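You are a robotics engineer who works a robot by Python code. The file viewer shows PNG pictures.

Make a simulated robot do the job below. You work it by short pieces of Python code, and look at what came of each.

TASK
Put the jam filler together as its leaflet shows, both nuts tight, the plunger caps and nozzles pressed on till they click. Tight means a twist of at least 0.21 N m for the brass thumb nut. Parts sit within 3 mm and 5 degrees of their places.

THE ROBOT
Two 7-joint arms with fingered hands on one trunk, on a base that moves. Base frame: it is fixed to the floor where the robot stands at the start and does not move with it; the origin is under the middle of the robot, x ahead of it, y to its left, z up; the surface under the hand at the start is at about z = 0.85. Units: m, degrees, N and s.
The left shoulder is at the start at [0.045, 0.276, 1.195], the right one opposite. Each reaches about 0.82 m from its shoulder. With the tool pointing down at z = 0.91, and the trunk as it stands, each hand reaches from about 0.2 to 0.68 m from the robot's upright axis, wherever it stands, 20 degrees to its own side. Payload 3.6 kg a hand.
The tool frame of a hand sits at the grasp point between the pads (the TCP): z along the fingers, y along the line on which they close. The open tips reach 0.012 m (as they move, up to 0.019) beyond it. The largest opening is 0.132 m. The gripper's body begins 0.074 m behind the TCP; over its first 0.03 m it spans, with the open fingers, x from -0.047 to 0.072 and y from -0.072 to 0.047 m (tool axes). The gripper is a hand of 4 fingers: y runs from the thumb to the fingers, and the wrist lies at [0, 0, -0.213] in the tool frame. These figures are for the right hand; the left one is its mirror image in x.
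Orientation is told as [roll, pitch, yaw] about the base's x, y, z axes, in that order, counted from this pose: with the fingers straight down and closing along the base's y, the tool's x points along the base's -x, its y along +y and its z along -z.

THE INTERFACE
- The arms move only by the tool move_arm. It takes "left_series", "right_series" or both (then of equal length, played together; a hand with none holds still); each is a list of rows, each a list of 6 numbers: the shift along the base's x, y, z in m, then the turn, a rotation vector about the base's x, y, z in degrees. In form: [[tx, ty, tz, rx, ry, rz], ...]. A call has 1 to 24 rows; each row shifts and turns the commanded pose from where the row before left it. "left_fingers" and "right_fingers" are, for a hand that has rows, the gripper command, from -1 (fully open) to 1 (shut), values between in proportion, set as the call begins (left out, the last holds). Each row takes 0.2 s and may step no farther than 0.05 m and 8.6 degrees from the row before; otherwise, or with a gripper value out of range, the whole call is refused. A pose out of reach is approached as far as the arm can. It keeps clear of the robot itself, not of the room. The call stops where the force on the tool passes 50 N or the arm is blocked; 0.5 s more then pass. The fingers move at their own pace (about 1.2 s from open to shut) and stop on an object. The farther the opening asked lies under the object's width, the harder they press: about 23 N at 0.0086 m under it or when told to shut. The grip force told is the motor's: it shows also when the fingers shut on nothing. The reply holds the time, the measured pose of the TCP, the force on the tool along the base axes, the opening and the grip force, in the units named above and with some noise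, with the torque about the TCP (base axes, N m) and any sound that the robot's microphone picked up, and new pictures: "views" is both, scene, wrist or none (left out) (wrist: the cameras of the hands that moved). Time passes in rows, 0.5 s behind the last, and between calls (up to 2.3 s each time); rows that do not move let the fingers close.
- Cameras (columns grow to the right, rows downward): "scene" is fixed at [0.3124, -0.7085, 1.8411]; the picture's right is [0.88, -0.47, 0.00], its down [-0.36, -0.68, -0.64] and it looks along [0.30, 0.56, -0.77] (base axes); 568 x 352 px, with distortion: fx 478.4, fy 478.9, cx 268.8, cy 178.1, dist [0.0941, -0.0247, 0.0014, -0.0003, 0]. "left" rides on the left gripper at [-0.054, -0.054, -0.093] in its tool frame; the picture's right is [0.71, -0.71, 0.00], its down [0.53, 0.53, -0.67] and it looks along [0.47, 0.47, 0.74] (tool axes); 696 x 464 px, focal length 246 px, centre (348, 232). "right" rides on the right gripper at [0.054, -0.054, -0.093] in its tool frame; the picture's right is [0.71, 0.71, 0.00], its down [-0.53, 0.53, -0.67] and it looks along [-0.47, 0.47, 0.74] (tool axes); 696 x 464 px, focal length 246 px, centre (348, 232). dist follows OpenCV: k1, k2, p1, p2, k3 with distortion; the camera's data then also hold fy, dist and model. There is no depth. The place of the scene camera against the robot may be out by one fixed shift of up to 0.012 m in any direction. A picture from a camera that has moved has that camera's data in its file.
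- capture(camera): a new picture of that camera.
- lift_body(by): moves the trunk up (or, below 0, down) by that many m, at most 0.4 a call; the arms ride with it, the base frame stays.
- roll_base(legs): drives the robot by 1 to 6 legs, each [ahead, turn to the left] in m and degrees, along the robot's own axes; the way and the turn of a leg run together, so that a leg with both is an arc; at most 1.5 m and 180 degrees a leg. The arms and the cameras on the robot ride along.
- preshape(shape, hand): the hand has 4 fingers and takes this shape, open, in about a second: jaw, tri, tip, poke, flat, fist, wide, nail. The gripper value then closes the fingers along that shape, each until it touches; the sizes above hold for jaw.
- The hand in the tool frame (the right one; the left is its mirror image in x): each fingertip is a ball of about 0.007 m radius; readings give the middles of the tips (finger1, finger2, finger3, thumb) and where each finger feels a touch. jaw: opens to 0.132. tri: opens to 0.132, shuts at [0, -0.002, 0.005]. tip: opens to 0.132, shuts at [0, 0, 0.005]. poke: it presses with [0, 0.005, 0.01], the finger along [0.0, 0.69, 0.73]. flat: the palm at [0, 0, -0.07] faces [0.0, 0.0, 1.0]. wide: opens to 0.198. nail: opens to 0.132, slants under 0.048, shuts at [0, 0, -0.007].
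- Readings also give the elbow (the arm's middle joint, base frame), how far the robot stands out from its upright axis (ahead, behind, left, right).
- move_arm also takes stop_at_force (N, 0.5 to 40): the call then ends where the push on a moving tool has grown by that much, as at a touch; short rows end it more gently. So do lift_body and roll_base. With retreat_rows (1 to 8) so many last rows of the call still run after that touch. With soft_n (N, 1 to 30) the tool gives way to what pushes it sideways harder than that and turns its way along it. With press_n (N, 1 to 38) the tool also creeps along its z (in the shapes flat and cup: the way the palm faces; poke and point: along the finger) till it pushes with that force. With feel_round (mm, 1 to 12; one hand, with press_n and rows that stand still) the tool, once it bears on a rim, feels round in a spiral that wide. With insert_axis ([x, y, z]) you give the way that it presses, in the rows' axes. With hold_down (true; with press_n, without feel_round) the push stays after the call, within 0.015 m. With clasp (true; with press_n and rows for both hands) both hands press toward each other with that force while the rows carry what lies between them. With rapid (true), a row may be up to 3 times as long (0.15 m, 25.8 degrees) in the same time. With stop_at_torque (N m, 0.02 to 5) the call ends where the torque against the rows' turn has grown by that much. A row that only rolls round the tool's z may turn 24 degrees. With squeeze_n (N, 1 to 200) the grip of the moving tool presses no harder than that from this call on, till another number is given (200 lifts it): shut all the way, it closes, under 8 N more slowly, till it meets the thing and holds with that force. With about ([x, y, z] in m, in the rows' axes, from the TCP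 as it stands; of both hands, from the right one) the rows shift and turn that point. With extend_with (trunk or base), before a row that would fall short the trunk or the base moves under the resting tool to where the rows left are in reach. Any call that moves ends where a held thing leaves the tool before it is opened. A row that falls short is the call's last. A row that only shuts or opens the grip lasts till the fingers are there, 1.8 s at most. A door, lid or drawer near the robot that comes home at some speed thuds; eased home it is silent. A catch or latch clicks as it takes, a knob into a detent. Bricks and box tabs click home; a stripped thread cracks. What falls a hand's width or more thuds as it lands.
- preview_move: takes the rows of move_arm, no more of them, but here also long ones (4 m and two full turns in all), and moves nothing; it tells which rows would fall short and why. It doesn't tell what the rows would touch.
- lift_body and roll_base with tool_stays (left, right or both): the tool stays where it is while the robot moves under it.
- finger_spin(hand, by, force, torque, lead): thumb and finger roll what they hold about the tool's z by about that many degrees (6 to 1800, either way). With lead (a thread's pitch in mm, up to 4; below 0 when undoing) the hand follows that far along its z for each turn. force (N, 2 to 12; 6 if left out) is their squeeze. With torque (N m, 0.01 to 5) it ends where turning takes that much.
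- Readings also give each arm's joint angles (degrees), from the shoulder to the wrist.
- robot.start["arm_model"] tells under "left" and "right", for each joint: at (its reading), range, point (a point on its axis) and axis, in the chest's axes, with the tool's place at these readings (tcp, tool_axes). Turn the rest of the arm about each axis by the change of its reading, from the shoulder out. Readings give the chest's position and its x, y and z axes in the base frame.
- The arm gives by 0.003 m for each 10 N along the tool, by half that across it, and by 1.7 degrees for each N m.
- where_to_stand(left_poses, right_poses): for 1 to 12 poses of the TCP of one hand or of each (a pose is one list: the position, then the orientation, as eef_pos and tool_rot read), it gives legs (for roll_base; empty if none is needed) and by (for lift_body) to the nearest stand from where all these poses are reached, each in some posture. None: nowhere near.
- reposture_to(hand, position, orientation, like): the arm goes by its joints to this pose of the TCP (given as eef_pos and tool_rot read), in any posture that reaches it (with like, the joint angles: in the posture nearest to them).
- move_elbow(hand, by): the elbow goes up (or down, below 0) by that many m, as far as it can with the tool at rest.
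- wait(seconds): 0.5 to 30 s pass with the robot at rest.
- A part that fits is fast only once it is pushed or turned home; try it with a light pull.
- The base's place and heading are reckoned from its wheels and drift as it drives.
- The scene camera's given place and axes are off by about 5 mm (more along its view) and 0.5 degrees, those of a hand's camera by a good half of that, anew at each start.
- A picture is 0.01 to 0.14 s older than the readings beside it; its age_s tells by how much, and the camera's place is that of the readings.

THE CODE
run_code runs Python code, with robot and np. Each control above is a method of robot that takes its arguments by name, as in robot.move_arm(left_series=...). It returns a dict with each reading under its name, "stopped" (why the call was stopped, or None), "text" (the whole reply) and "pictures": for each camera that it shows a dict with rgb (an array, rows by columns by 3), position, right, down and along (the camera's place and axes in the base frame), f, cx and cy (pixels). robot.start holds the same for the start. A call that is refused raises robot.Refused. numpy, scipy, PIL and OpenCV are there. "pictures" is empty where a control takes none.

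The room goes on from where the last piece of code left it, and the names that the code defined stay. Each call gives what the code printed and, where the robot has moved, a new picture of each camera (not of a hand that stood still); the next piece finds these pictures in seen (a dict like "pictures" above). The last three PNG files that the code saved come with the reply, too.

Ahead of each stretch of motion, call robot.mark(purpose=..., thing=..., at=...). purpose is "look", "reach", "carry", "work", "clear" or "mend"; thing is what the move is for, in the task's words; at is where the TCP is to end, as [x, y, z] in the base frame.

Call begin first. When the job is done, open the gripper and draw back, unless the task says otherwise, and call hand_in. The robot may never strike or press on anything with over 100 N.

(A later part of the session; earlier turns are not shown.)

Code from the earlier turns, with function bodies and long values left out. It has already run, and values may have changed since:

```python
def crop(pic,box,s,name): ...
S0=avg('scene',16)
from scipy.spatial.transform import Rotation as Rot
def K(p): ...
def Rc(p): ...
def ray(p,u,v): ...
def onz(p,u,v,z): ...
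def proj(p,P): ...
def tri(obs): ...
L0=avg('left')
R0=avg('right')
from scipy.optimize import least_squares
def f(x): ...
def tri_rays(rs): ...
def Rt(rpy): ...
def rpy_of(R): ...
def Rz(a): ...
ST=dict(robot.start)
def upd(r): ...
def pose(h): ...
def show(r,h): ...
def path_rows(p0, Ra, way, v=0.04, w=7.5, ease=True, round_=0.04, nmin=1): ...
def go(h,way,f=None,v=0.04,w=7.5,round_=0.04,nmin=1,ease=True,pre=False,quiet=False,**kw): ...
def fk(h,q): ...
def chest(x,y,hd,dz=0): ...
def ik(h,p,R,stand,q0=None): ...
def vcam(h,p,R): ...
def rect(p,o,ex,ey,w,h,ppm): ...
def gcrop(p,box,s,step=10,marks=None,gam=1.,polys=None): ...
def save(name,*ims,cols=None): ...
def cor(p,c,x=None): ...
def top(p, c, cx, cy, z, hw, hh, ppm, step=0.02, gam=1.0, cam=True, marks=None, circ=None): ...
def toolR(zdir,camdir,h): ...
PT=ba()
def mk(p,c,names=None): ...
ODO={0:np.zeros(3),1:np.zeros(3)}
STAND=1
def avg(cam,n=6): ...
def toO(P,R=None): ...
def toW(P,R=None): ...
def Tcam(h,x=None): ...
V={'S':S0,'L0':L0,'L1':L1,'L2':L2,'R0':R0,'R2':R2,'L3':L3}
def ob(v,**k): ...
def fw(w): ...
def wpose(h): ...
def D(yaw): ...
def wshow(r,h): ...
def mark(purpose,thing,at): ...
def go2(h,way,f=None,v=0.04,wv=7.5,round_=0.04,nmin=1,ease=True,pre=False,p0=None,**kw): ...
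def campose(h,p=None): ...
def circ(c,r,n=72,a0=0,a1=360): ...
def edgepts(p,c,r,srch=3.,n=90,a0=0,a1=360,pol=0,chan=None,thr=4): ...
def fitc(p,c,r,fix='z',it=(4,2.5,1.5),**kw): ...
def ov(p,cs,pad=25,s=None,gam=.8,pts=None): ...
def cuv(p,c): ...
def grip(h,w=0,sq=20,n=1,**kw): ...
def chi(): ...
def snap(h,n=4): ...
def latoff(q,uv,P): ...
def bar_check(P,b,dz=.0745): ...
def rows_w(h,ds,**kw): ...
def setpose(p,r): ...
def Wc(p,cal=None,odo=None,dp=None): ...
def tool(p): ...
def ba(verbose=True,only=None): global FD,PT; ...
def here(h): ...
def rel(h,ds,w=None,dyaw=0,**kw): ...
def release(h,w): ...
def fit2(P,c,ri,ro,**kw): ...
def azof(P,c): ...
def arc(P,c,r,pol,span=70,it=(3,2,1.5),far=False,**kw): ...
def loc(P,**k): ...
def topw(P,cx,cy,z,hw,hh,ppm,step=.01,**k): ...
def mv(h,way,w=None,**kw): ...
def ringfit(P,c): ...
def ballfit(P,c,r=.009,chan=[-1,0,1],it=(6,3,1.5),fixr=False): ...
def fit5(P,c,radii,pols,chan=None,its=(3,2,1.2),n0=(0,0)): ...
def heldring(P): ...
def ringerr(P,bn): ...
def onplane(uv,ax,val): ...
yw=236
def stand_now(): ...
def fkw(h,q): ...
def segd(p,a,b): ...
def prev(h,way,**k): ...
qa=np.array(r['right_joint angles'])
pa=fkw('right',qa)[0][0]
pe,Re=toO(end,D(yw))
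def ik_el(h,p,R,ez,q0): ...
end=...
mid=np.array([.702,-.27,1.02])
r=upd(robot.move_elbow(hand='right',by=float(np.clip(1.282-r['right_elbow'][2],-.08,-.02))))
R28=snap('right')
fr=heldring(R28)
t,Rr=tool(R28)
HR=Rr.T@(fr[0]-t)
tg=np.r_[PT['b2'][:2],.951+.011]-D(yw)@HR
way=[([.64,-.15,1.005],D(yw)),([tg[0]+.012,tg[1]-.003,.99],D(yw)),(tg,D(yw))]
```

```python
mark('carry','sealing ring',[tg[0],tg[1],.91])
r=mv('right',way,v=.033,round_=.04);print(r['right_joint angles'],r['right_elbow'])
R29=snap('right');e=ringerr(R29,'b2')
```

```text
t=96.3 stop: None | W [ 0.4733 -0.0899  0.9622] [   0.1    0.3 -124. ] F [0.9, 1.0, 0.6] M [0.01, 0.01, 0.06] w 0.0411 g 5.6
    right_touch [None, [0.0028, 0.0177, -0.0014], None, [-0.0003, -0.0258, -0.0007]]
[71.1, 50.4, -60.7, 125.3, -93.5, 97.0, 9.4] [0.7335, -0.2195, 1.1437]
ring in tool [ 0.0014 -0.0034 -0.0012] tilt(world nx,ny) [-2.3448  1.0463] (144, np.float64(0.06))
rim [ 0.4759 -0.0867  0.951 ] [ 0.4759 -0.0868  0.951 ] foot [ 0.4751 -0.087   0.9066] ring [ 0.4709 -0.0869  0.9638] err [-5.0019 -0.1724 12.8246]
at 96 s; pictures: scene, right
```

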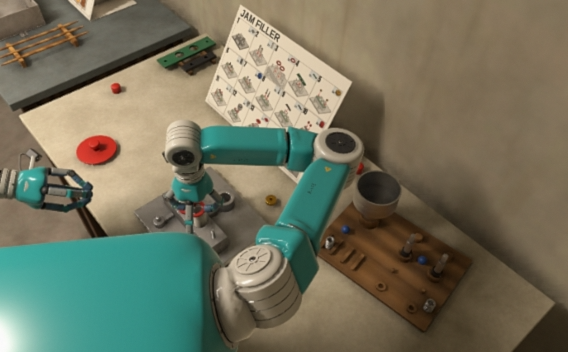

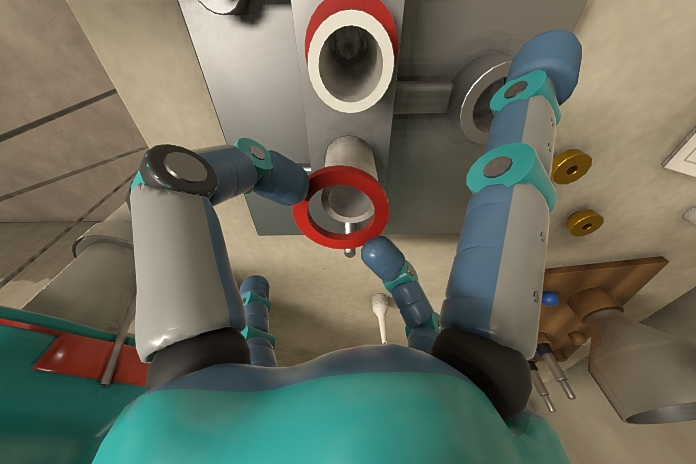

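```python
def zfix(P,bn):
    c=fit2(P,np.r_[PT[bn][:2],.951],.0111,.0149);print('zfix',c[1],c[2]);P['dp']=P.get('dp',np.zeros(3))+[0,0,(.951-c[1][2])*.7]
zfix(R29,'b1');e=ringerr(R29,'b2')
r=rows_w('right',[[-e[0]*.9,-e[1]*.9,-.003],[0,0,-(e[2]-.0065-.003)]])
R30=snap('right');zfix(R30,'b1');e=ringerr(R30,'b2')
save('a.png',gcrop(R30,(270,130,410,260),6,gam=.8))
```

```text
zfix [ 0.4648 -0.032   0.9513] (np.float64(0.01493), np.float64(0.01115), 90, 90, 0.04, 0.03)
ring in tool [ 0.0014 -0.0034 -0.0012] tilt(world nx,ny) [-2.3448  1.0463] (144, np.float64(0.06))
rim [ 0.4759 -0.0865  0.951 ] [ 0.4759 -0.0866  0.951 ] foot [ 0.4751 -0.0869  0.9066] ring [ 0.4709 -0.0869  0.9636] err [-4.967  -0.335  12.6233]
t=97.0 stop: None | W [ 0.4776 -0.0911  0.9556] [   0.1    0.2 -123.9] F [0.6, 0.4, -0.3] M [0.0, 0.0, -0.02] w 0.0411 g 4.5
    right_touch [None, [0.0028, 0.0182, -0.0018], None, [0.0004, -0.0258, 0.0002]]
zfix [ 0.4644 -0.0316  0.9509] (np.float64(0.01486), np.float64(0.01112), 83, 90, 0.03, 0.03)
ring in tool [ 0.0013 -0.0033 -0.0012] tilt(world nx,ny) [-2.2004  1.1937] (145, np.float64(0.06))
rim [ 0.4748 -0.0867  0.951 ] [ 0.4755 -0.0861  0.951 ] foot [ 0.475  -0.0863  0.9066] ring [ 0.4764 -0.0873  0.9566] err [ 0.9167 -1.1157  5.5607]
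at 97 s; pictures: scene, right, a.png
```

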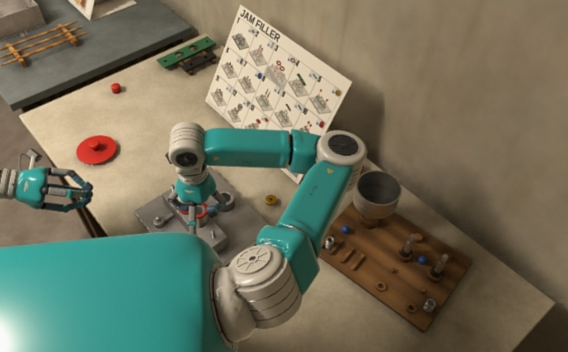

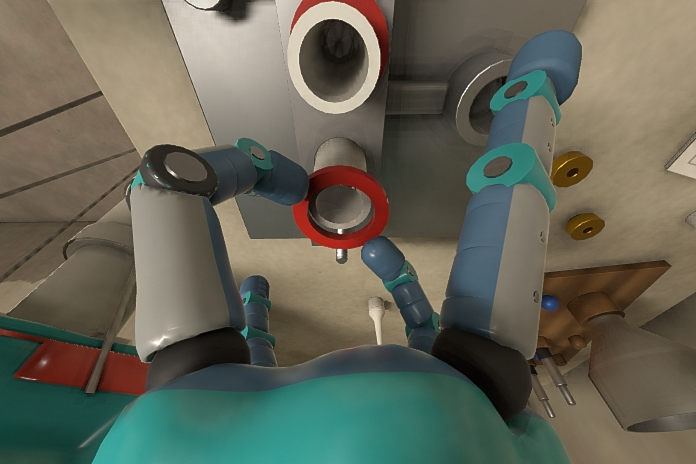

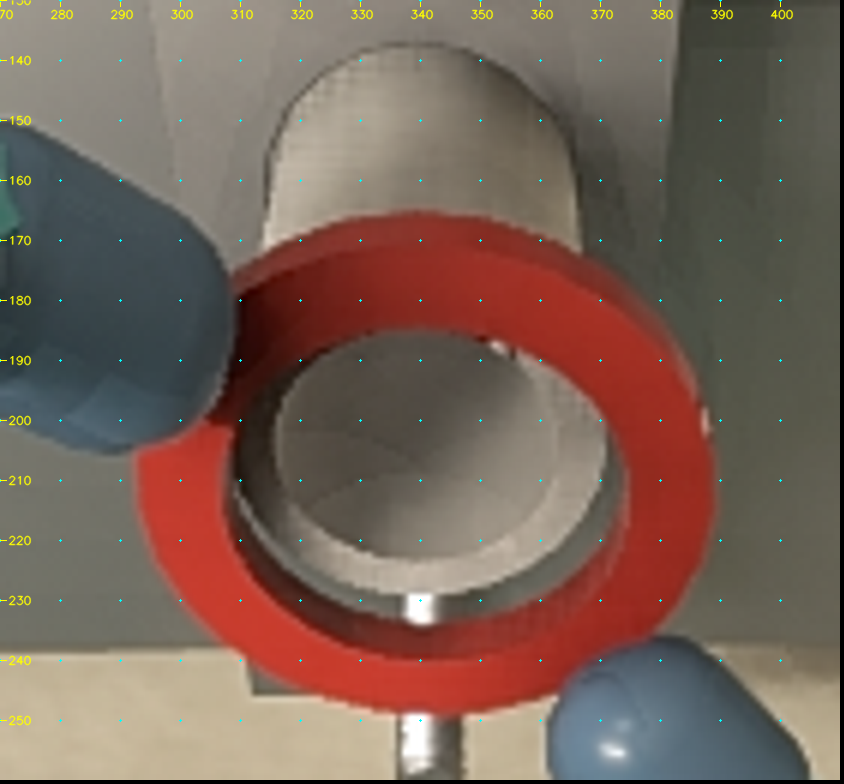

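```python
r=rows_w('right',[[-.0009,.001,0]])
R31=snap('right');zfix(R31,'b1');e=ringerr(R31,'b2')
if np.hypot(e[0],e[1])<.0007:
    r=rows_w('right',[[-e[0]*.7,-e[1]*.7,-.001],[0,0,-.003],[0,0,-.004]]+[[0,0,-.005]]*9,stop_at_force=2.5)
    R32=snap('right');L12=snap('left')
    save('a.png',gcrop(R32,(240,120,460,320),4,gam=.8),gcrop(L12,(290,50,410,170),6,gam=.8))
```

```text
t=97.7 stop: None | W [ 0.4781 -0.0884  0.9544] [   0.1    0.3 -123.9] F [0.4, -0.3, 0.2] M [0.01, 0.0, -0.01] w 0.0411 g 4.5
    right_touch [None, [0.0031, 0.0178, -0.0019], None, [-0.0001, -0.0252, -0.0004]]
zfix [ 0.4641 -0.032   0.9504] (np.float64(0.01479), np.float64(0.01105), 90, 90, 0.03, 0.03)
ring in tool [ 0.0013 -0.0033 -0.0012] tilt(world nx,ny) [-2.2905  1.3303] (148, np.float64(0.05))
rim [ 0.4754 -0.0861  0.951 ] [ 0.4752 -0.0863  0.951 ] foot [ 0.4747 -0.0866  0.9066] ring [ 0.4762 -0.0859  0.9555] err [1.0126 0.4336 4.5389]
at 98 s; pictures: scene
```

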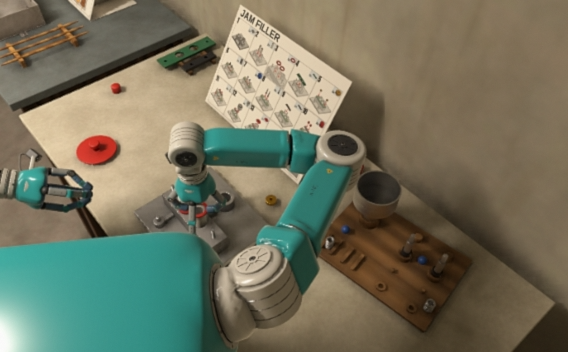

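```python
r=rows_w('right',[[-.001,-.0003,.0003]])
R31=snap('right');zfix(R31,'b1');e=ringerr(R31,'b2')
if np.hypot(e[0],e[1])<.0008:
    r=rows_w('right',[[-e[0]*.7,-e[1]*.7,-.001],[0,0,-.003],[0,0,-.004]]+[[0,0,-.005]]*9,stop_at_force=2.5)
    R32=snap('right');L12=snap('left')
    save('a.png',gcrop(R32,(240,120,460,320),4,gam=.8),gcrop(L12,(290,50,410,170),6,gam=.8))
```

```text
t=98.1 stop: None | W [ 0.4769 -0.0901  0.9551] [   0.1    0.3 -123.9] F [-0.7, 0.5, -0.2] M [0.02, 0.01, -0.01] w 0.0411 g 4.9
    right_touch [None, [0.0018, 0.0182, -0.0024], None, [-0.0004, -0.0266, -0.0008]]
zfix [ 0.464  -0.0328  0.9507] (np.float64(0.01482), np.float64(0.01109), 90, 90, 0.03, 0.03)
ring in tool [ 0.0013 -0.0033 -0.0012] tilt(world nx,ny) [-2.2671  1.244 ] (149, np.float64(0.05))
rim [ 0.4746 -0.0877  0.951 ] [ 0.475  -0.0872  0.951 ] foot [ 0.4746 -0.0874  0.9066] ring [ 0.4748 -0.0871  0.956 ] err [-0.1845  0.0963  4.9881]
t=101.1 stop: stopped in row 12 (right hand): the force on the tool changed by as much as was asked; the commanded pose now lies on the row's line, as far along as the tool got | W [ 0.4771 -0.0903  0.9083] [  -0.     0.3 -123.9] F [-0.5, -0.2, 1.5] M [0.02, 0.03, 0.01] w 0.0411 g 5.4
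   > stopped in row 12 (right hand): the force on the tool changed by as much as was asked; the commanded pose now lies on the row's line, as far along as the tool got
    right_touch [None, [0.0027, 0.0184, -0.0016], None, [-0.0004, -0.0267, -0.0007]]
at 101 s; pictures: scene, right, a.png
```

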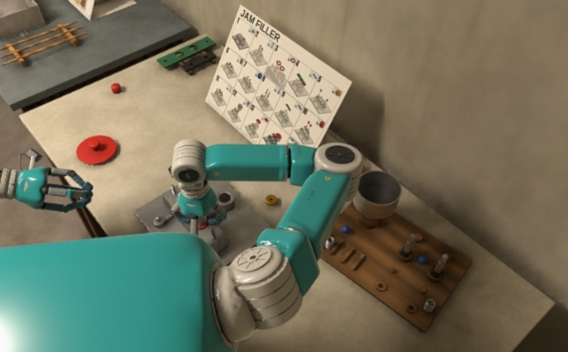

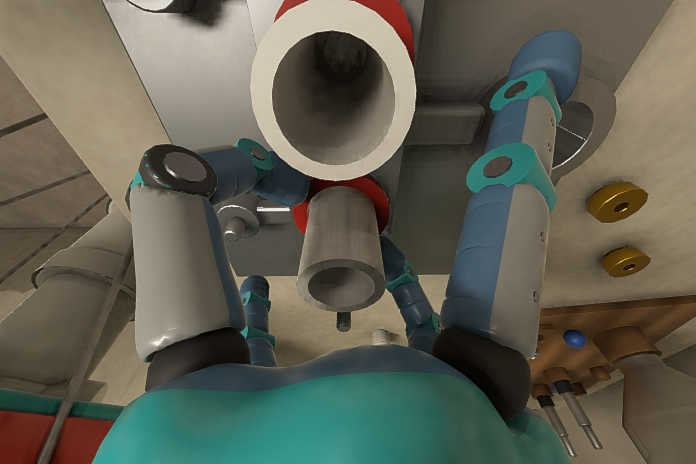

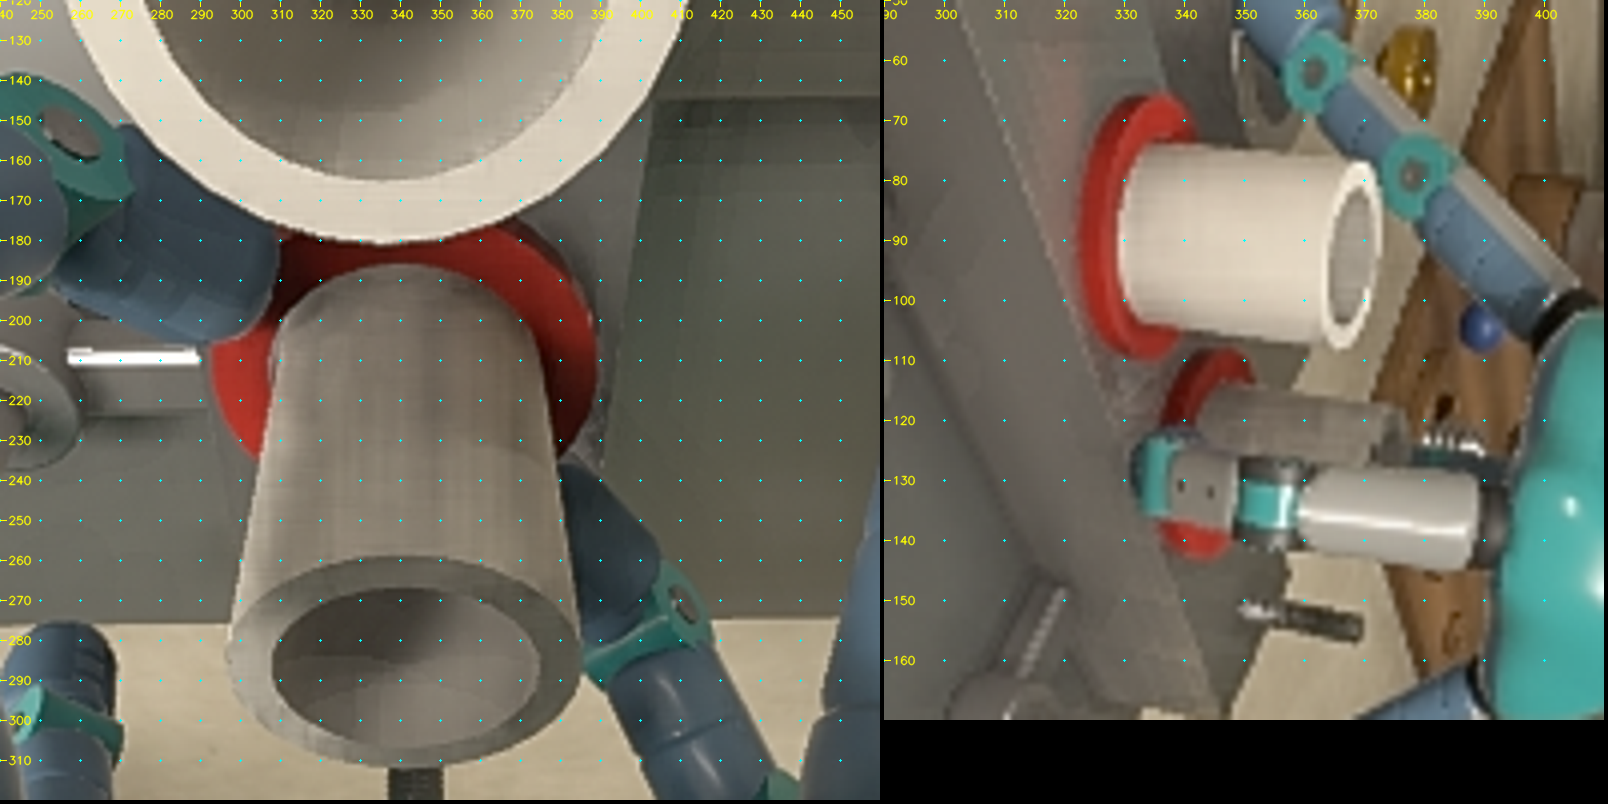

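```python
p0=toW(here('right')[0])
mark('clear','sealing ring',p0+[0,0,.11]);r=release('right',.055)
r=rel('right',[[0,0,.06],[0,0,.11]],w=None,v=.04)
Sw=Wc(S0)
E=np.array([onz(Sw,20,115,.852),onz(Sw,165,311,.852),onz(Wc(R0),380,30.5,.852),onz(Wc(R0),468,108,.852),onz(Wc(L0),289,299,.852),onz(Wc(L0),466,108,.852)])
k=np.polyfit(E[:,1],E[:,0],1);TA=-np.degrees(np.arctan(k[0]));Nn=Rz(TA)@[1,0,0];Tt=Rz(TA)@[0,1,0];print(TA,E@Nn)
def basew():
    x,y,h=ST['robot x, y, heading'];p=toW([x,y,0]);return p,h+np.degrees(ODO[STAND][2])
b,h=basew();print(b,h,b@Nn,b@Tt)
for n in('gs1','gs2','gb1','gb2','y1','y2','cap2','knob','cap1','noz1','lBR','lBL','hop'): print(n,PT[n],round(PT[n]@Nn,3),round(PT[n]@Tt,3))
for uv in[(113,266),(122,260)]:
    P=onz(Sw,*uv,0);print('leg',P@Nn,P@Tt)
G=(PT['gb1']+PT['gb2'])/2
for t0 in(.04,.07,.10):
    bb=Nn*.10+Tt*t0;print(t0,[np.round(np.r_[ik('right',G+[0,0,dz],D(325),(bb[0],bb[1],TA+91.5,0),[55,75,-60,60,-90,85,-130])]) for dz in(0,.1)])
```

```text
t=102.6 stop: None | W [ 0.4763 -0.0903  0.9087] [  -0.1    0.2 -123.9] F [0.5, 0.0, 2.8] M [-0.08, -0.07, 0.02] w 0.0541 g 0.1
    right_touch [None, [-0.0027, 0.0316, 0.0032], None, [-0.0014, -0.0349, 0.0035]]
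t=103.9 stop: None | W [ 0.4761 -0.0893  1.0195] [   0.1    0.2 -123.9] F [-0.8, 0.1, -0.8] M [-0.02, 0.02, 0.0] w 0.0551 g 0.1
11.141688987408962 [0.2805 0.2799 0.2821 0.2799 0.281  0.278 ]
[ 0.1919 -0.3542  0.    ] 68.1358423437489 0.11983022189895101 -0.38462176927813024
gs1 [0.6302 0.5612 0.8706] 0.727 0.429
gs2 [0.7872 0.5857 0.8761] 0.886 0.423
gb1 [0.6827 0.5703 0.8716] 0.78 0.428
gb2 [0.7367 0.5801 0.8727] 0.835 0.427
y1 [0.6973 0.5061 0.8725] 0.782 0.362
y2 [0.7517 0.5173 0.8727] 0.838 0.362
cap2 [0.4536 0.5158 0.8633] 0.545 0.418
knob [0.3308 0.2963 0.8857] 0.382 0.227
cap1 [ 0.9194 -0.0981  0.8634] 0.883 -0.274
noz1 [ 0.8486 -0.102   0.9161] 0.813 -0.264
lBR [ 0.7548 -0.0663  0.8563] 0.728 -0.211
lBL [0.6712 0.3438 0.8563] 0.725 0.208
hop [ 0.8496 -0.2468  0.9921] 0.786 -0.406
leg 0.3065148030385422 0.4397841257709732
leg 0.3492081362533815 0.4411085293548628
0.04 [array([  37.,   87.,  -57.,   57.,  -76.,   71., -156.,    0.]), array([  42.,   95.,  -51.,   61.,  -77.,   83., -154.,    0.])]
0.07 [array([  34.,   94.,  -61.,   65.,  -71.,   66., -155.,    0.]), array([  44.,  102.,  -62.,   69.,  -70.,   77., -155.,    0.])]
0.1 [array([  32.,   99.,  -66.,   72.,  -66.,   61., -156.,    0.]), array([  44.,  108.,  -68.,   75.,  -65.,   72., -156.,    0.])]
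at 104 s; pictures: scene, right
```

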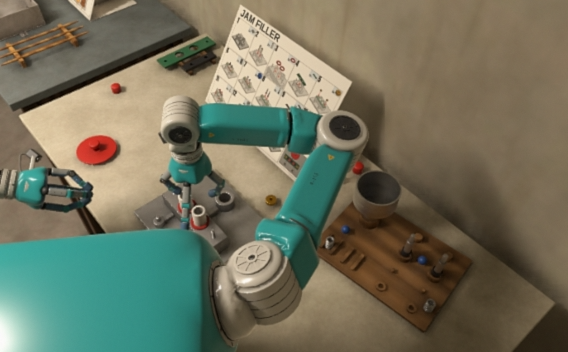

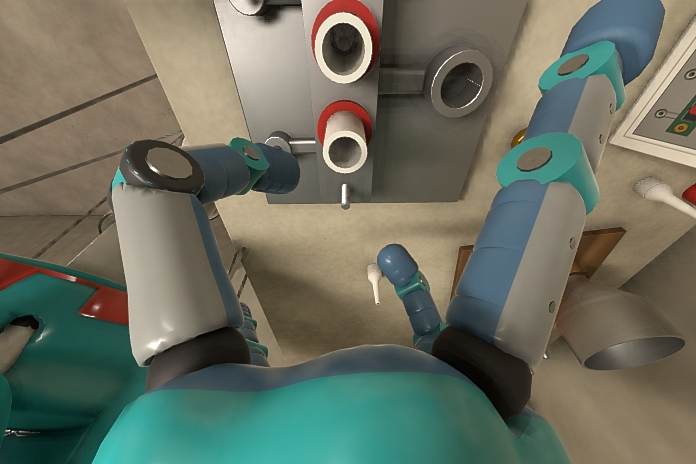

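```python
R33=snap('right');L13=snap('left')
G=(PT['gb1']+PT['gb2'])/2
mark('reach','clamp plate',G)
r=upd(robot.preshape(shape='jaw',hand='right'))
b,h=basew();goal=Nn*.105+Tt*.04;d=goal-b;hd=np.degrees(np.arctan2(d[1],d[0]))
legs=[[0,float((hd-h)/1.03)],[float(np.linalg.norm(d)),0]];print(legs)
r=upd(robot.roll_base(legs=legs));print(r['stopped'],r['robot x, y, heading'])
ODO[2]=ODO[1].copy();STAND=2
b,h=basew();print(b,h,b@Nn,b@Tt)
R34=snap('right');L14=snap('left');wshow(r,'right')
```

```text
[[0, 33.98653403870336], [0.42488066845464006, 0]]
None [0.11, 0.0704, 103.9]
[0.1076 0.0711 0.    ] 102.43584234374892 0.11933937061163984 0.04893649562407847
t=109.7 stop: None | W [0.1887 0.4475 1.0216] [  0.2   0.2 -89.3] F [-0.2, 0.7, 0.0] M [-0.01, -0.01, 0.03] w 0.131 g 0.1
at 110 s; pictures: scene, right, left
```

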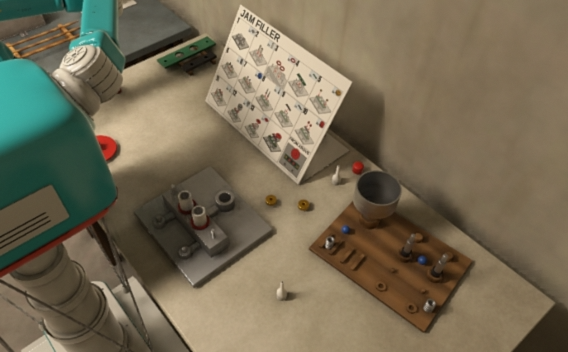

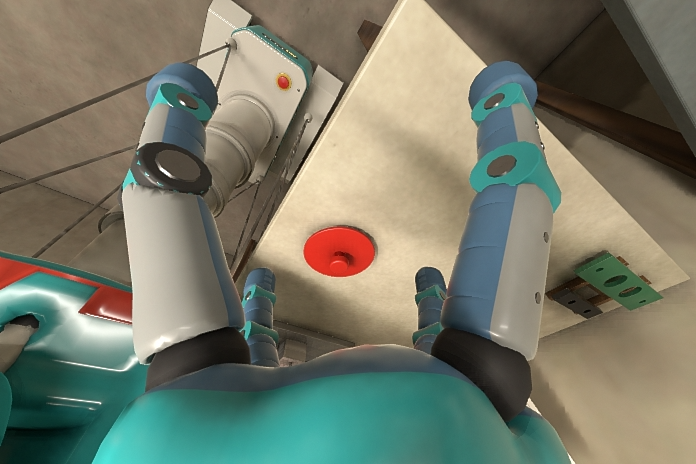

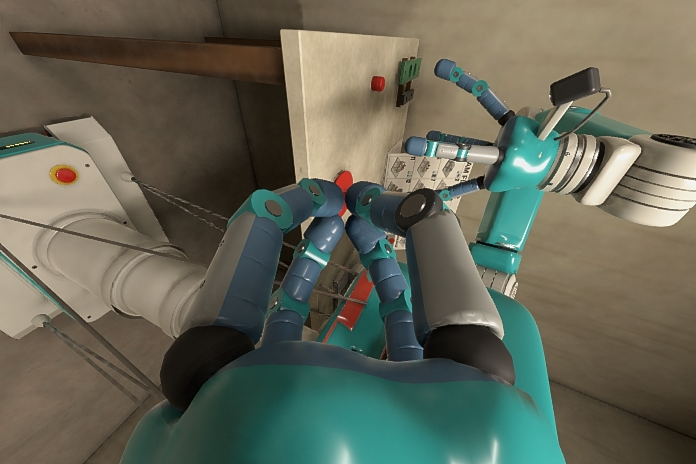

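```python
def marksof(P,names): return proj(Wc(P),np.array([PT[n] for n in names]))
S4=avg('scene',12)
save('a.png',gcrop(R34,(540,240,680,330),8,10,marks=marksof(R34,['gs1','gs2','gb1','gb2','y1','y2']),gam=.7),gcrop(R34,(295,215,385,285),5,10,marks=marksof(R34,['knob'])),cols=2)
save('b.png',gcrop(L14,(270,20,440,120),8,10,marks=marksof(L14,['tabA','cap2','gs1','gb1','gb2']),gam=.8))
```

```text
at 110 s; pictures: a.png, b.png
```

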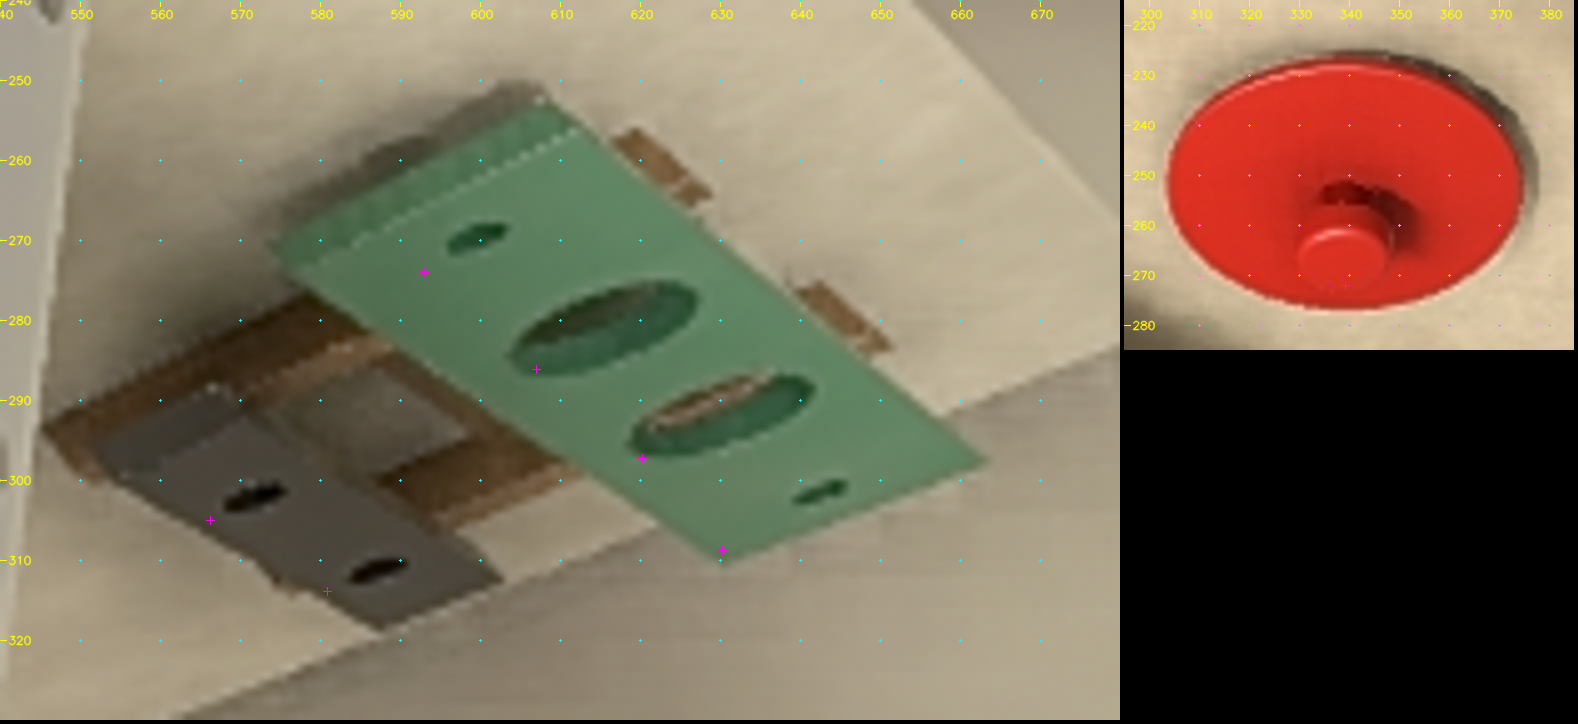

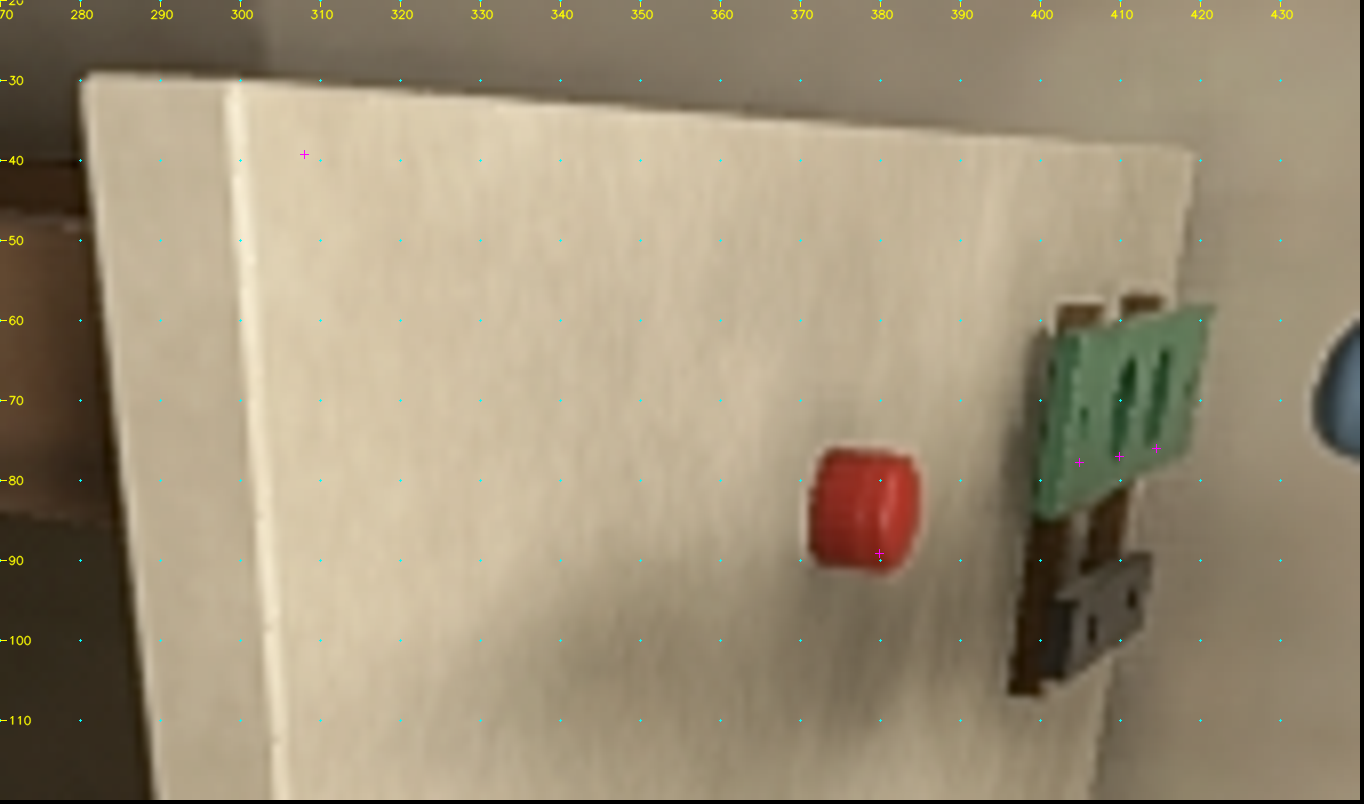

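```python
V['R34']=R34;V['L14']=L14
ob('R34',gs1=(599.7,269.7),gb1=(615.3,280.9),gb2=(630.2,291.7),gs2=(642.6,301.4),y1=(571.8,302.1),y2=(587.3,311.2),knob=(338.5,267))
ob('L14',tabA=(299.7,29.8),cap2=(378,83.8),gs1=(405.5,71.6),gb1=(410.4,70.7),gb2=(414.9,69.6),y1=(406.5,98.7),y2=(411.4,94.9))
ba(False,['gs1','gs2','gb1','gb2','y1','y2','cap2','knob','tabA','b1','b2'])
G=(PT['gb1']+PT['gb2'])/2;d=PT['gs2']-PT['gs1'];ga=np.degrees(np.arctan2(d[1],d[0]));print(G,ga)
yw=ga+315
way=[([G[0]-.09,G[1]-.02,1.0],D(yw)),([G[0],G[1],.96],D(yw)),([G[0],G[1],.915],D(yw))]
if mv('right',way,pre=True,v=.045):
    mark('reach','clamp plate',G)
    r=mv('right',way,w=.086,v=.045,round_=.05);print(r['right_joint angles'],r['right_fingertips'])
    R35=snap('right')
```

```text
scene [ 5.3673 -0.7326  3.3373] [-0.5504  0.4495  0.4496]
left [ 1.7616 -0.491   0.9581] [-0.0091 -0.0621 -0.1259]
right [1.671  0.419  4.0064] [-0.046   0.0784  0.265 ]
odo 2 [0.0011 0.0012] -2.327901189845859
gs1 [0.6298 0.559  0.8724] {'L14': [-0.2, 0.9]}
gs2 [0.7891 0.5919 0.8727] {}
gb1 [0.6829 0.5699 0.8722] {}
gb2 [0.7368 0.5812 0.8724] {}
y1 [0.6963 0.5031 0.8747] {}
y2 [0.7508 0.515  0.8746] {}
knob [0.3306 0.2973 0.8846] {}
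tabA [0.1767 0.5406 0.8511] {}
cap2 [0.453  0.5148 0.8629] {}
b1 [ 0.464  -0.0328  0.9065] {}
b2 [ 0.4752 -0.087   0.9063] {}
[0.7098 0.5756 0.8723] 11.664345767515842
14 rows; every row is in reach
t=113.0 stop: None | W [0.7084 0.5724 0.9147] [ -0.3  -0.2 -33.3] F [0.5, 0.3, -0.4] M [-0.01, 0.01, -0.01] w 0.0852 g 0.1
[38.3, 91.8, -53.9, 67.5, -78.3, 75.0, -150.2] [[0.05, -0.0009, 0.0047], [0.0005, 0.0488, 0.0048], [-0.05, -0.0003, 0.0048], [0.0001, -0.0501, 0.0053]]
at 113 s; pictures: scene, right
```

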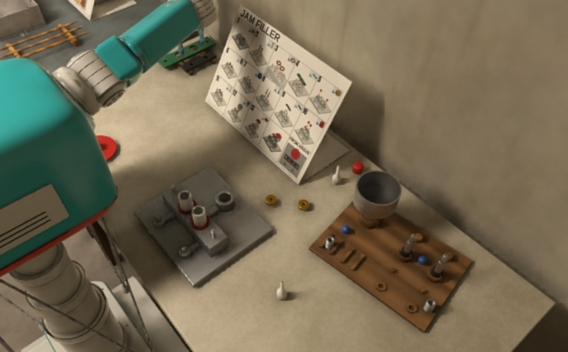

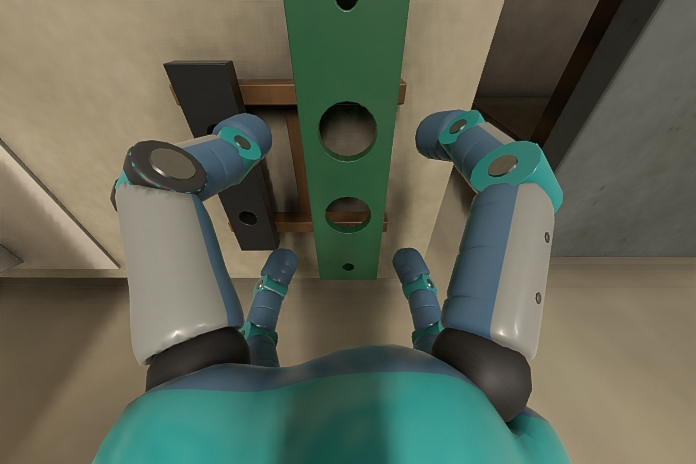

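```python
GRN=[-1,1.6,-.6]
q=Wc(R35)
h1=fitc(R35,onz(q,348,131,.8723),.0158,pol=1,chan=[-1,2,-.5],it=(4,2,1.5));h2=fitc(R35,onz(q,348.5,215,.8723),.0158,pol=1,chan=[-1,2,-.5],it=(4,2,1.5));h3=fitc(R35,onz(q,348.3,267,.8723),.0047,pol=1,chan=[0,1,0],it=(2,1.5));print(h1,h2,h3)
print(np.linalg.norm(h1[0]-h2[0]),np.linalg.norm(h3[0]-h2[0]),tool(R35)[0])
t,Rr=tool(R35)
save('a.png',topw(R35,.72,.55,.8723,.08,.10,5500,.02,gam=.7,circ=[[*h1[0][:2],h1[1]],[*h2[0][:2],h2[1]],[*h3[0][:2],h3[1]]]+[[*((h1[0]+h2[0])/2+Rz(ga+45+90*k)@[.05,0,0])[:2],.007] for k in range(4)]))
save('b.png',gcrop(R35,(230,0,450,290),4.5,10,gam=.7))
```

```text
(array([0.6845, 0.5692, 0.8723]), np.float64(0.015596293939265092), 89, 0.06) (array([0.7388, 0.5805, 0.8723]), np.float64(0.015563819869773208), 90, 0.07) (array([0.7913, 0.5915, 0.8723]), np.float64(0.00459096058138976), 90, 0.09)
0.055468285161884345 0.053677734216382056 [0.7088 0.5726 0.9141]
at 113 s; pictures: a.png, b.png
```

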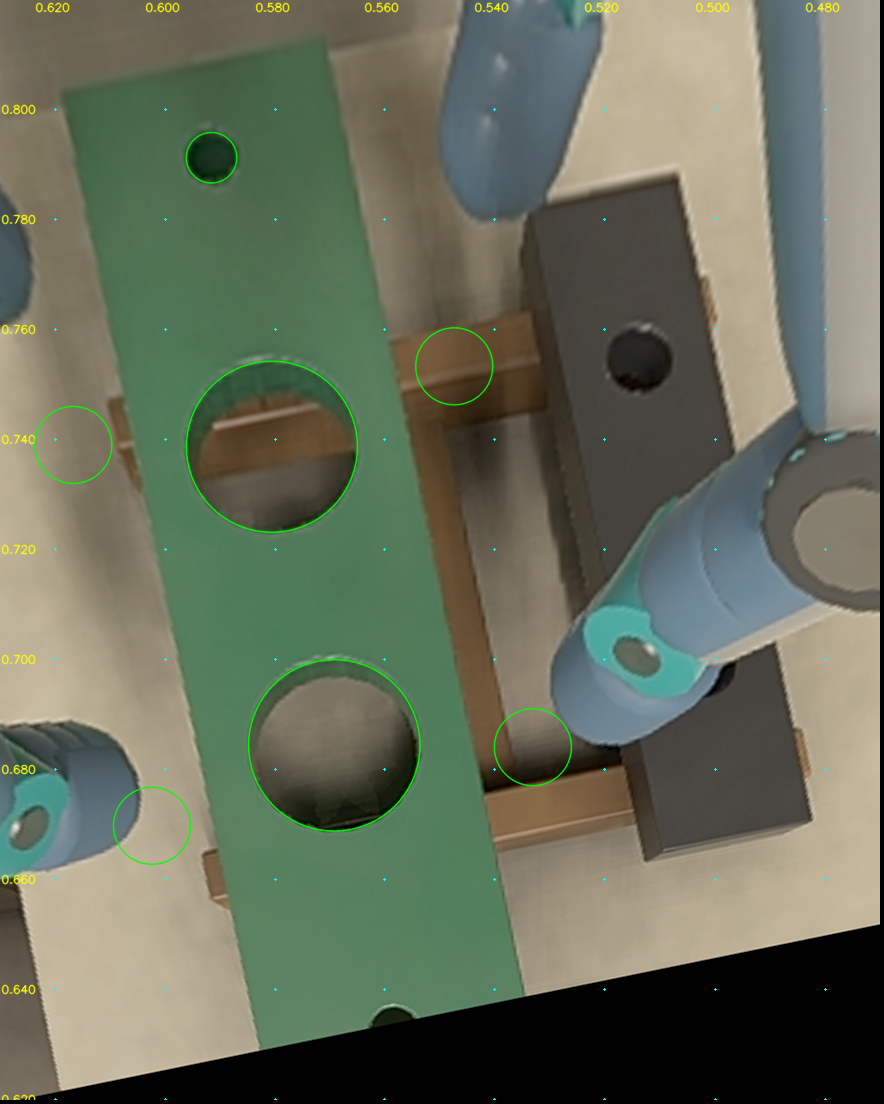

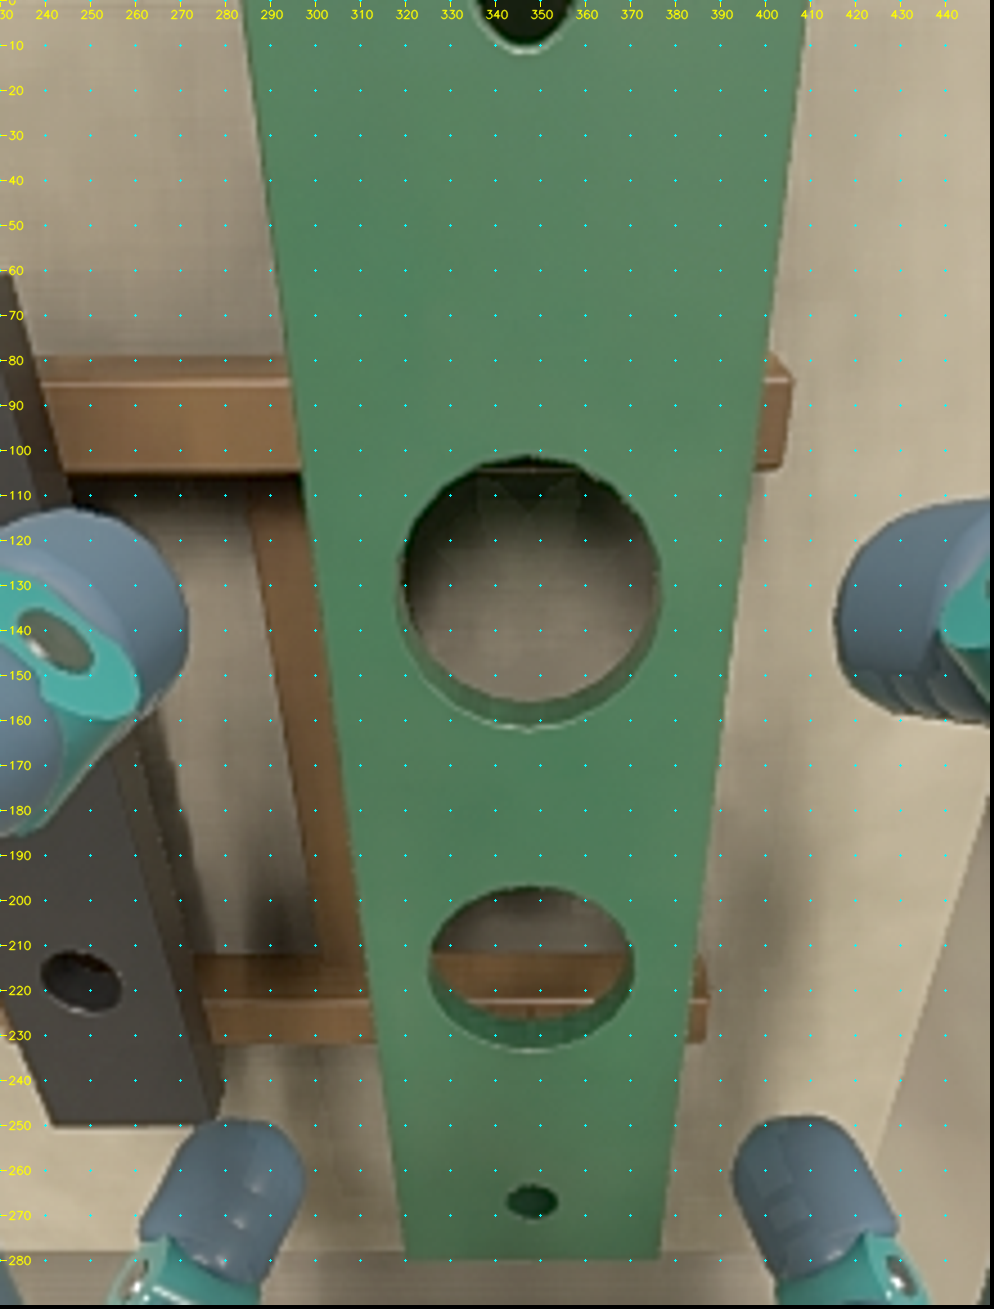

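```python
def greenfit(P,c1,c2):
    h1=fitc(P,c1,.0156,pol=1,chan=[-1,2,-.5],it=(5,2.5,1.5));h2=fitc(P,c2,.0156,pol=1,chan=[-1,2,-.5],it=(5,2.5,1.5))
    o=Wc(P)['position'];k=.05547/np.linalg.norm(h1[0]-h2[0]);print('holes',h1,h2,'k',round(k,4));return h1[0],h2[0],k
g1,g2=h1[0],h2[0];G=(g1+g2)/2;d=G-t
r=rows_w('right',[[d[0]*.85,d[1]*.85,-.013],[0,0,-.013]],w=.082)
R36=snap('right');g1,g2,k=greenfit(R36,g1,g2);t,Rr=tool(R36);d=(g1+g2)/2-t;print(d)
if np.hypot(*d[:2])<.003:
    r=rows_w('right',[[d[0],d[1],-.003],[0,0,-.005],[0,0,-.004],[0,0,d[2]+.012+.0012]],stop_at_force=3)
    R37=snap('right');g1,g2,k=greenfit(R37,g1,g2);t,Rr=tool(R37);d=(g1+g2)/2-t;print(d,r['right_fingertips'])
```

```text
t=113.8 stop: None | W [0.7131 0.5776 0.8873] [ -0.3  -0.3 -33.3] F [-0.2, -0.2, -0.3] M [0.0, -0.01, -0.02] w 0.0807 g 0.0
holes (array([0.6849, 0.571 , 0.8723]), np.float64(0.015470283055758437), 88, 0.06) (array([0.7387, 0.5823, 0.8723]), np.float64(0.01544266021866919), 90, 0.06) k 1.0091
[-0.001  -0.0006 -0.014 ]
t=114.7 stop: None | W [0.7111 0.5773 0.8763] [ -0.2  -0.3 -33.3] F [-1.1, -0.4, -0.2] M [0.01, 0.0, 0.02] w 0.0816 g 0.0
holes (array([0.6839, 0.5705, 0.8723]), np.float64(0.015493607365113722), 88, 0.05) (array([0.7378, 0.5818, 0.8723]), np.float64(0.015457664450888468), 90, 0.07) k 1.0072
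[-0.     -0.0014 -0.0035] [[0.0474, 0.0002, 0.0045], [0.0007, 0.0468, 0.0047], [-0.0467, 0.0003, 0.005], [0.0002, -0.0485, 0.0048]]
at 115 s; pictures: scene, right
```

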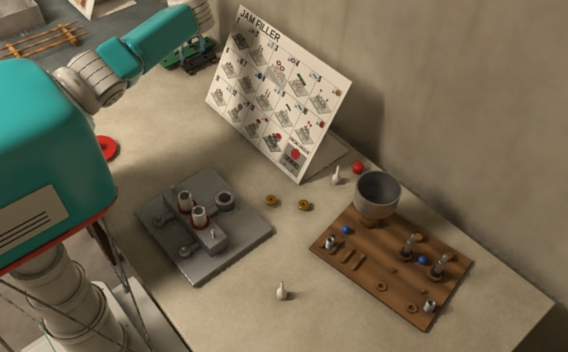

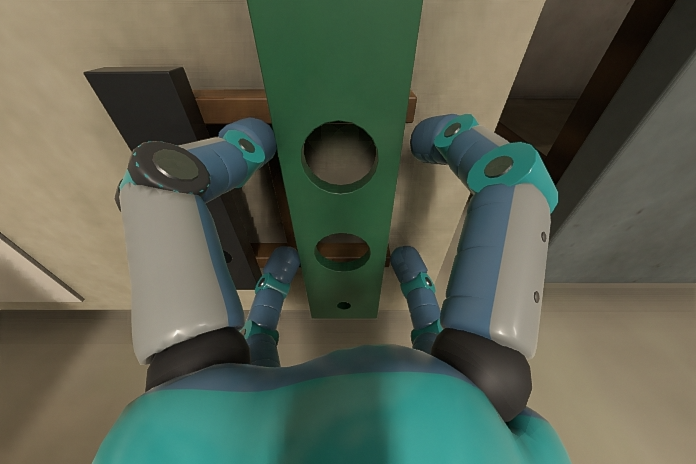

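```python
r=rows_w('right',[[0,-.0013,-.001],[0,0,-.002]],stop_at_force=3)
R38=snap('right');g1,g2,k=greenfit(R38,g1,g2);t,Rr=tool(R38);d=(g1+g2)/2-t;print(d)
r=grip('right',0,14)
R39=snap('right');g1,g2,k=greenfit(R39,g1,g2);t,Rr=tool(R39);d=(g1+g2)/2-t;print(d,r['right_fingertips'])
```

```text
t=115.4 stop: None | W [0.7121 0.5755 0.8735] [ -0.2  -0.3 -33.3] F [-0.9, -0.3, 0.5] M [0.03, 0.02, -0.04] w 0.0816 g 0.1
holes (array([0.6831, 0.5703, 0.8723]), np.float64(0.015525255594565345), 89, 0.05) (array([0.7371, 0.5816, 0.8723]), np.float64(0.015504740602988076), 90, 0.06) k 1.0051
[-0.0015  0.0004 -0.0009]
t=116.4 stop: None | W [0.7135 0.5759 0.8713] [ -0.2  -0.2 -33.3] F [-0.2, 0.5, 0.0] M [0.03, 0.0, 0.0] w 0.0682 g 13.5
    right_touch [[0.0386, -0.0035, 0.0051], [-0.0034, 0.0382, 0.0054], [-0.0378, 0.0028, 0.0045], [0.003, -0.0381, 0.0045]]
holes (array([0.6845, 0.5698, 0.8723]), np.float64(0.01550863906885685), 88, 0.07) (array([0.7384, 0.5811, 0.8723]), np.float64(0.01545791005310902), 90, 0.07) k 1.0083
[-0.0016 -0.0001  0.0005] [[0.0407, -0.0004, 0.0054], [0.0008, 0.0406, 0.0049], [-0.0415, -0.0002, 0.005], [-0.0004, -0.0408, 0.0051]]
at 116 s; pictures: scene, right
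```

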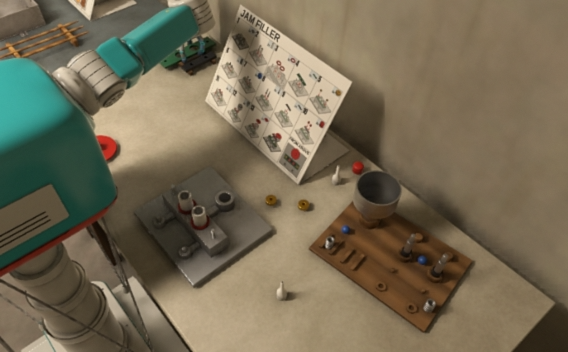

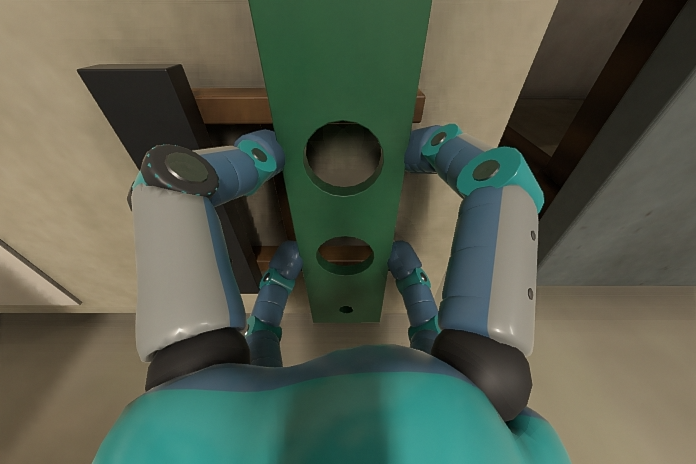

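```python
b,h=basew();print(b,h,b@Nn,b@Tt)
p0=toW(here('right')[0]);pc=b+Rz(h)@[.40,-.135,1.02];yc=h+176
way=[(p0+[0,0,.05],D(326.7)),(p0+[-.06,-.005,.13],D(322)),(pc,D(yc))]
assert mv('right',way,pre=True,v=.042)
mark('carry','clamp plate',[.4696,-.06,.92])
r=mv('right',way,v=.042,round_=.03);print(r['right_joint angles'])
R40=snap('right');t,Rr=tool(R40)
GH=[tool(R39)[1].T@(g-tool(R39)[0]) for g in(g1,g2)];print(GH)
g=greenfit(R40,t+Rr@GH[0],t+Rr@GH[1]);print([Rr.T@(a-t) for a in g[:2]])
```

```text
[0.1139 0.067  0.    ] 101.57209881015415 0.12470665769558606 0.043757502708293775
17 rows; every row is in reach
t=120.3 stop: None | W [0.1658 0.4879 1.0222] [  0.    0.3 -82.3] F [0.6, -0.8, -1.3] M [0.0, 0.02, 0.02] w 0.0677 g 14.4
    right_touch [[0.0384, -0.0017, 0.0051], [-0.0034, 0.0377, 0.0054], [-0.038, 0.0023, 0.0049], [0.0033, -0.0379, 0.0054]]
[78.9, 45.7, -58.9, 111.5, -88.7, 100.2, -4.9]
[array([ 0.0207, -0.0205, -0.0005]), array([-0.0181,  0.0185, -0.0005])]
holes (array([0.1422, 0.506 , 1.0232]), np.float64(0.015510737463152322), 75, 0.1) (array([0.1854, 0.4731, 1.0229]), np.float64(0.015884802383518817), 82, 0.11) k 1.0214
[array([ 0.0211, -0.0205, -0.0005]), array([-0.0173,  0.018 , -0.0005])]
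at 120 s; pictures: scene, right
```

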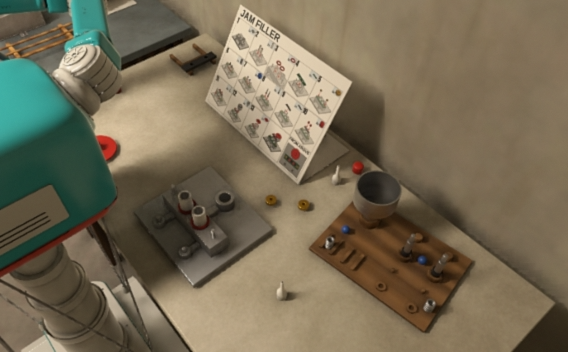

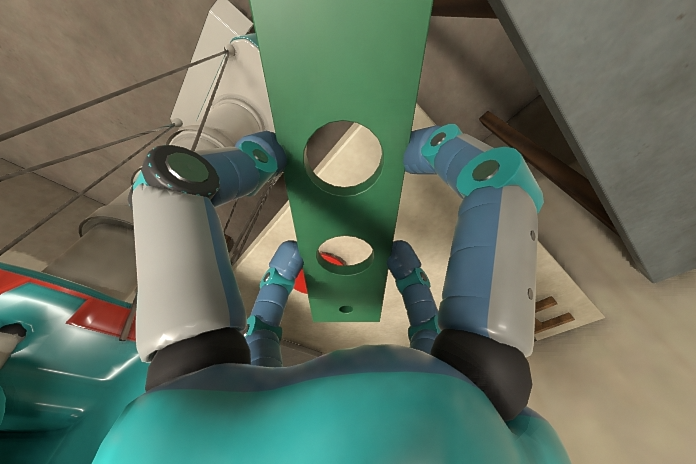

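```python
def drive_back(n,t,hfin):
    global STAND
    b,h=basew();goal=Nn*n+Tt*t;d=b-goal;hm=np.degrees(np.arctan2(d[1],d[0]));a=2*(hm-h)
    legs=[[-float(np.linalg.norm(d))/1.01,float(a)],[0,float((hfin-h-a)/1.02)]];print(legs)
    r=upd(robot.roll_base(legs=legs));print(r['stopped'],r['robot x, y, heading'])
    k=max(ODO)+1;ODO[k]=ODO[STAND].copy();STAND=k
    b,h=basew();print(b,h,b@Nn,b@Tt);return r
r=drive_back(.10,-.37,60)
R41=snap('right');L15=snap('left');wshow(r,'right')
names=['pFL','bFL','bFR','studL','studR','spigL','spigR','sock','nut1','nut2','ball1','noz1','bBR']
save('a.png',gcrop(L15,(150,0,470,200),4.5,10,marks=marksof(L15,names),gam=.7))
```

```text
[[-0.4103905934044756, -7.695297842649097], [0, -33.212549968142206]]
None [0.1592, -0.3195, 62.8]
[ 0.1472 -0.3245  0.    ] 60.47209881015414 0.08173423468982384 -0.34687790385518436
t=125.0 stop: None | W [ 0.4633 -0.0427  1.0229] [   0.4    0.1 -123.5] F [1.0, 0.0, -1.1] M [0.02, 0.01, -0.04] w 0.0676 g 13.9
    right_touch [[0.0382, -0.002, 0.0056], [-0.0024, 0.0376, 0.0043], [-0.0383, 0.0032, 0.0054], [0.0028, -0.0385, 0.0048]]
at 125 s; pictures: scene, right, left, a.png
```

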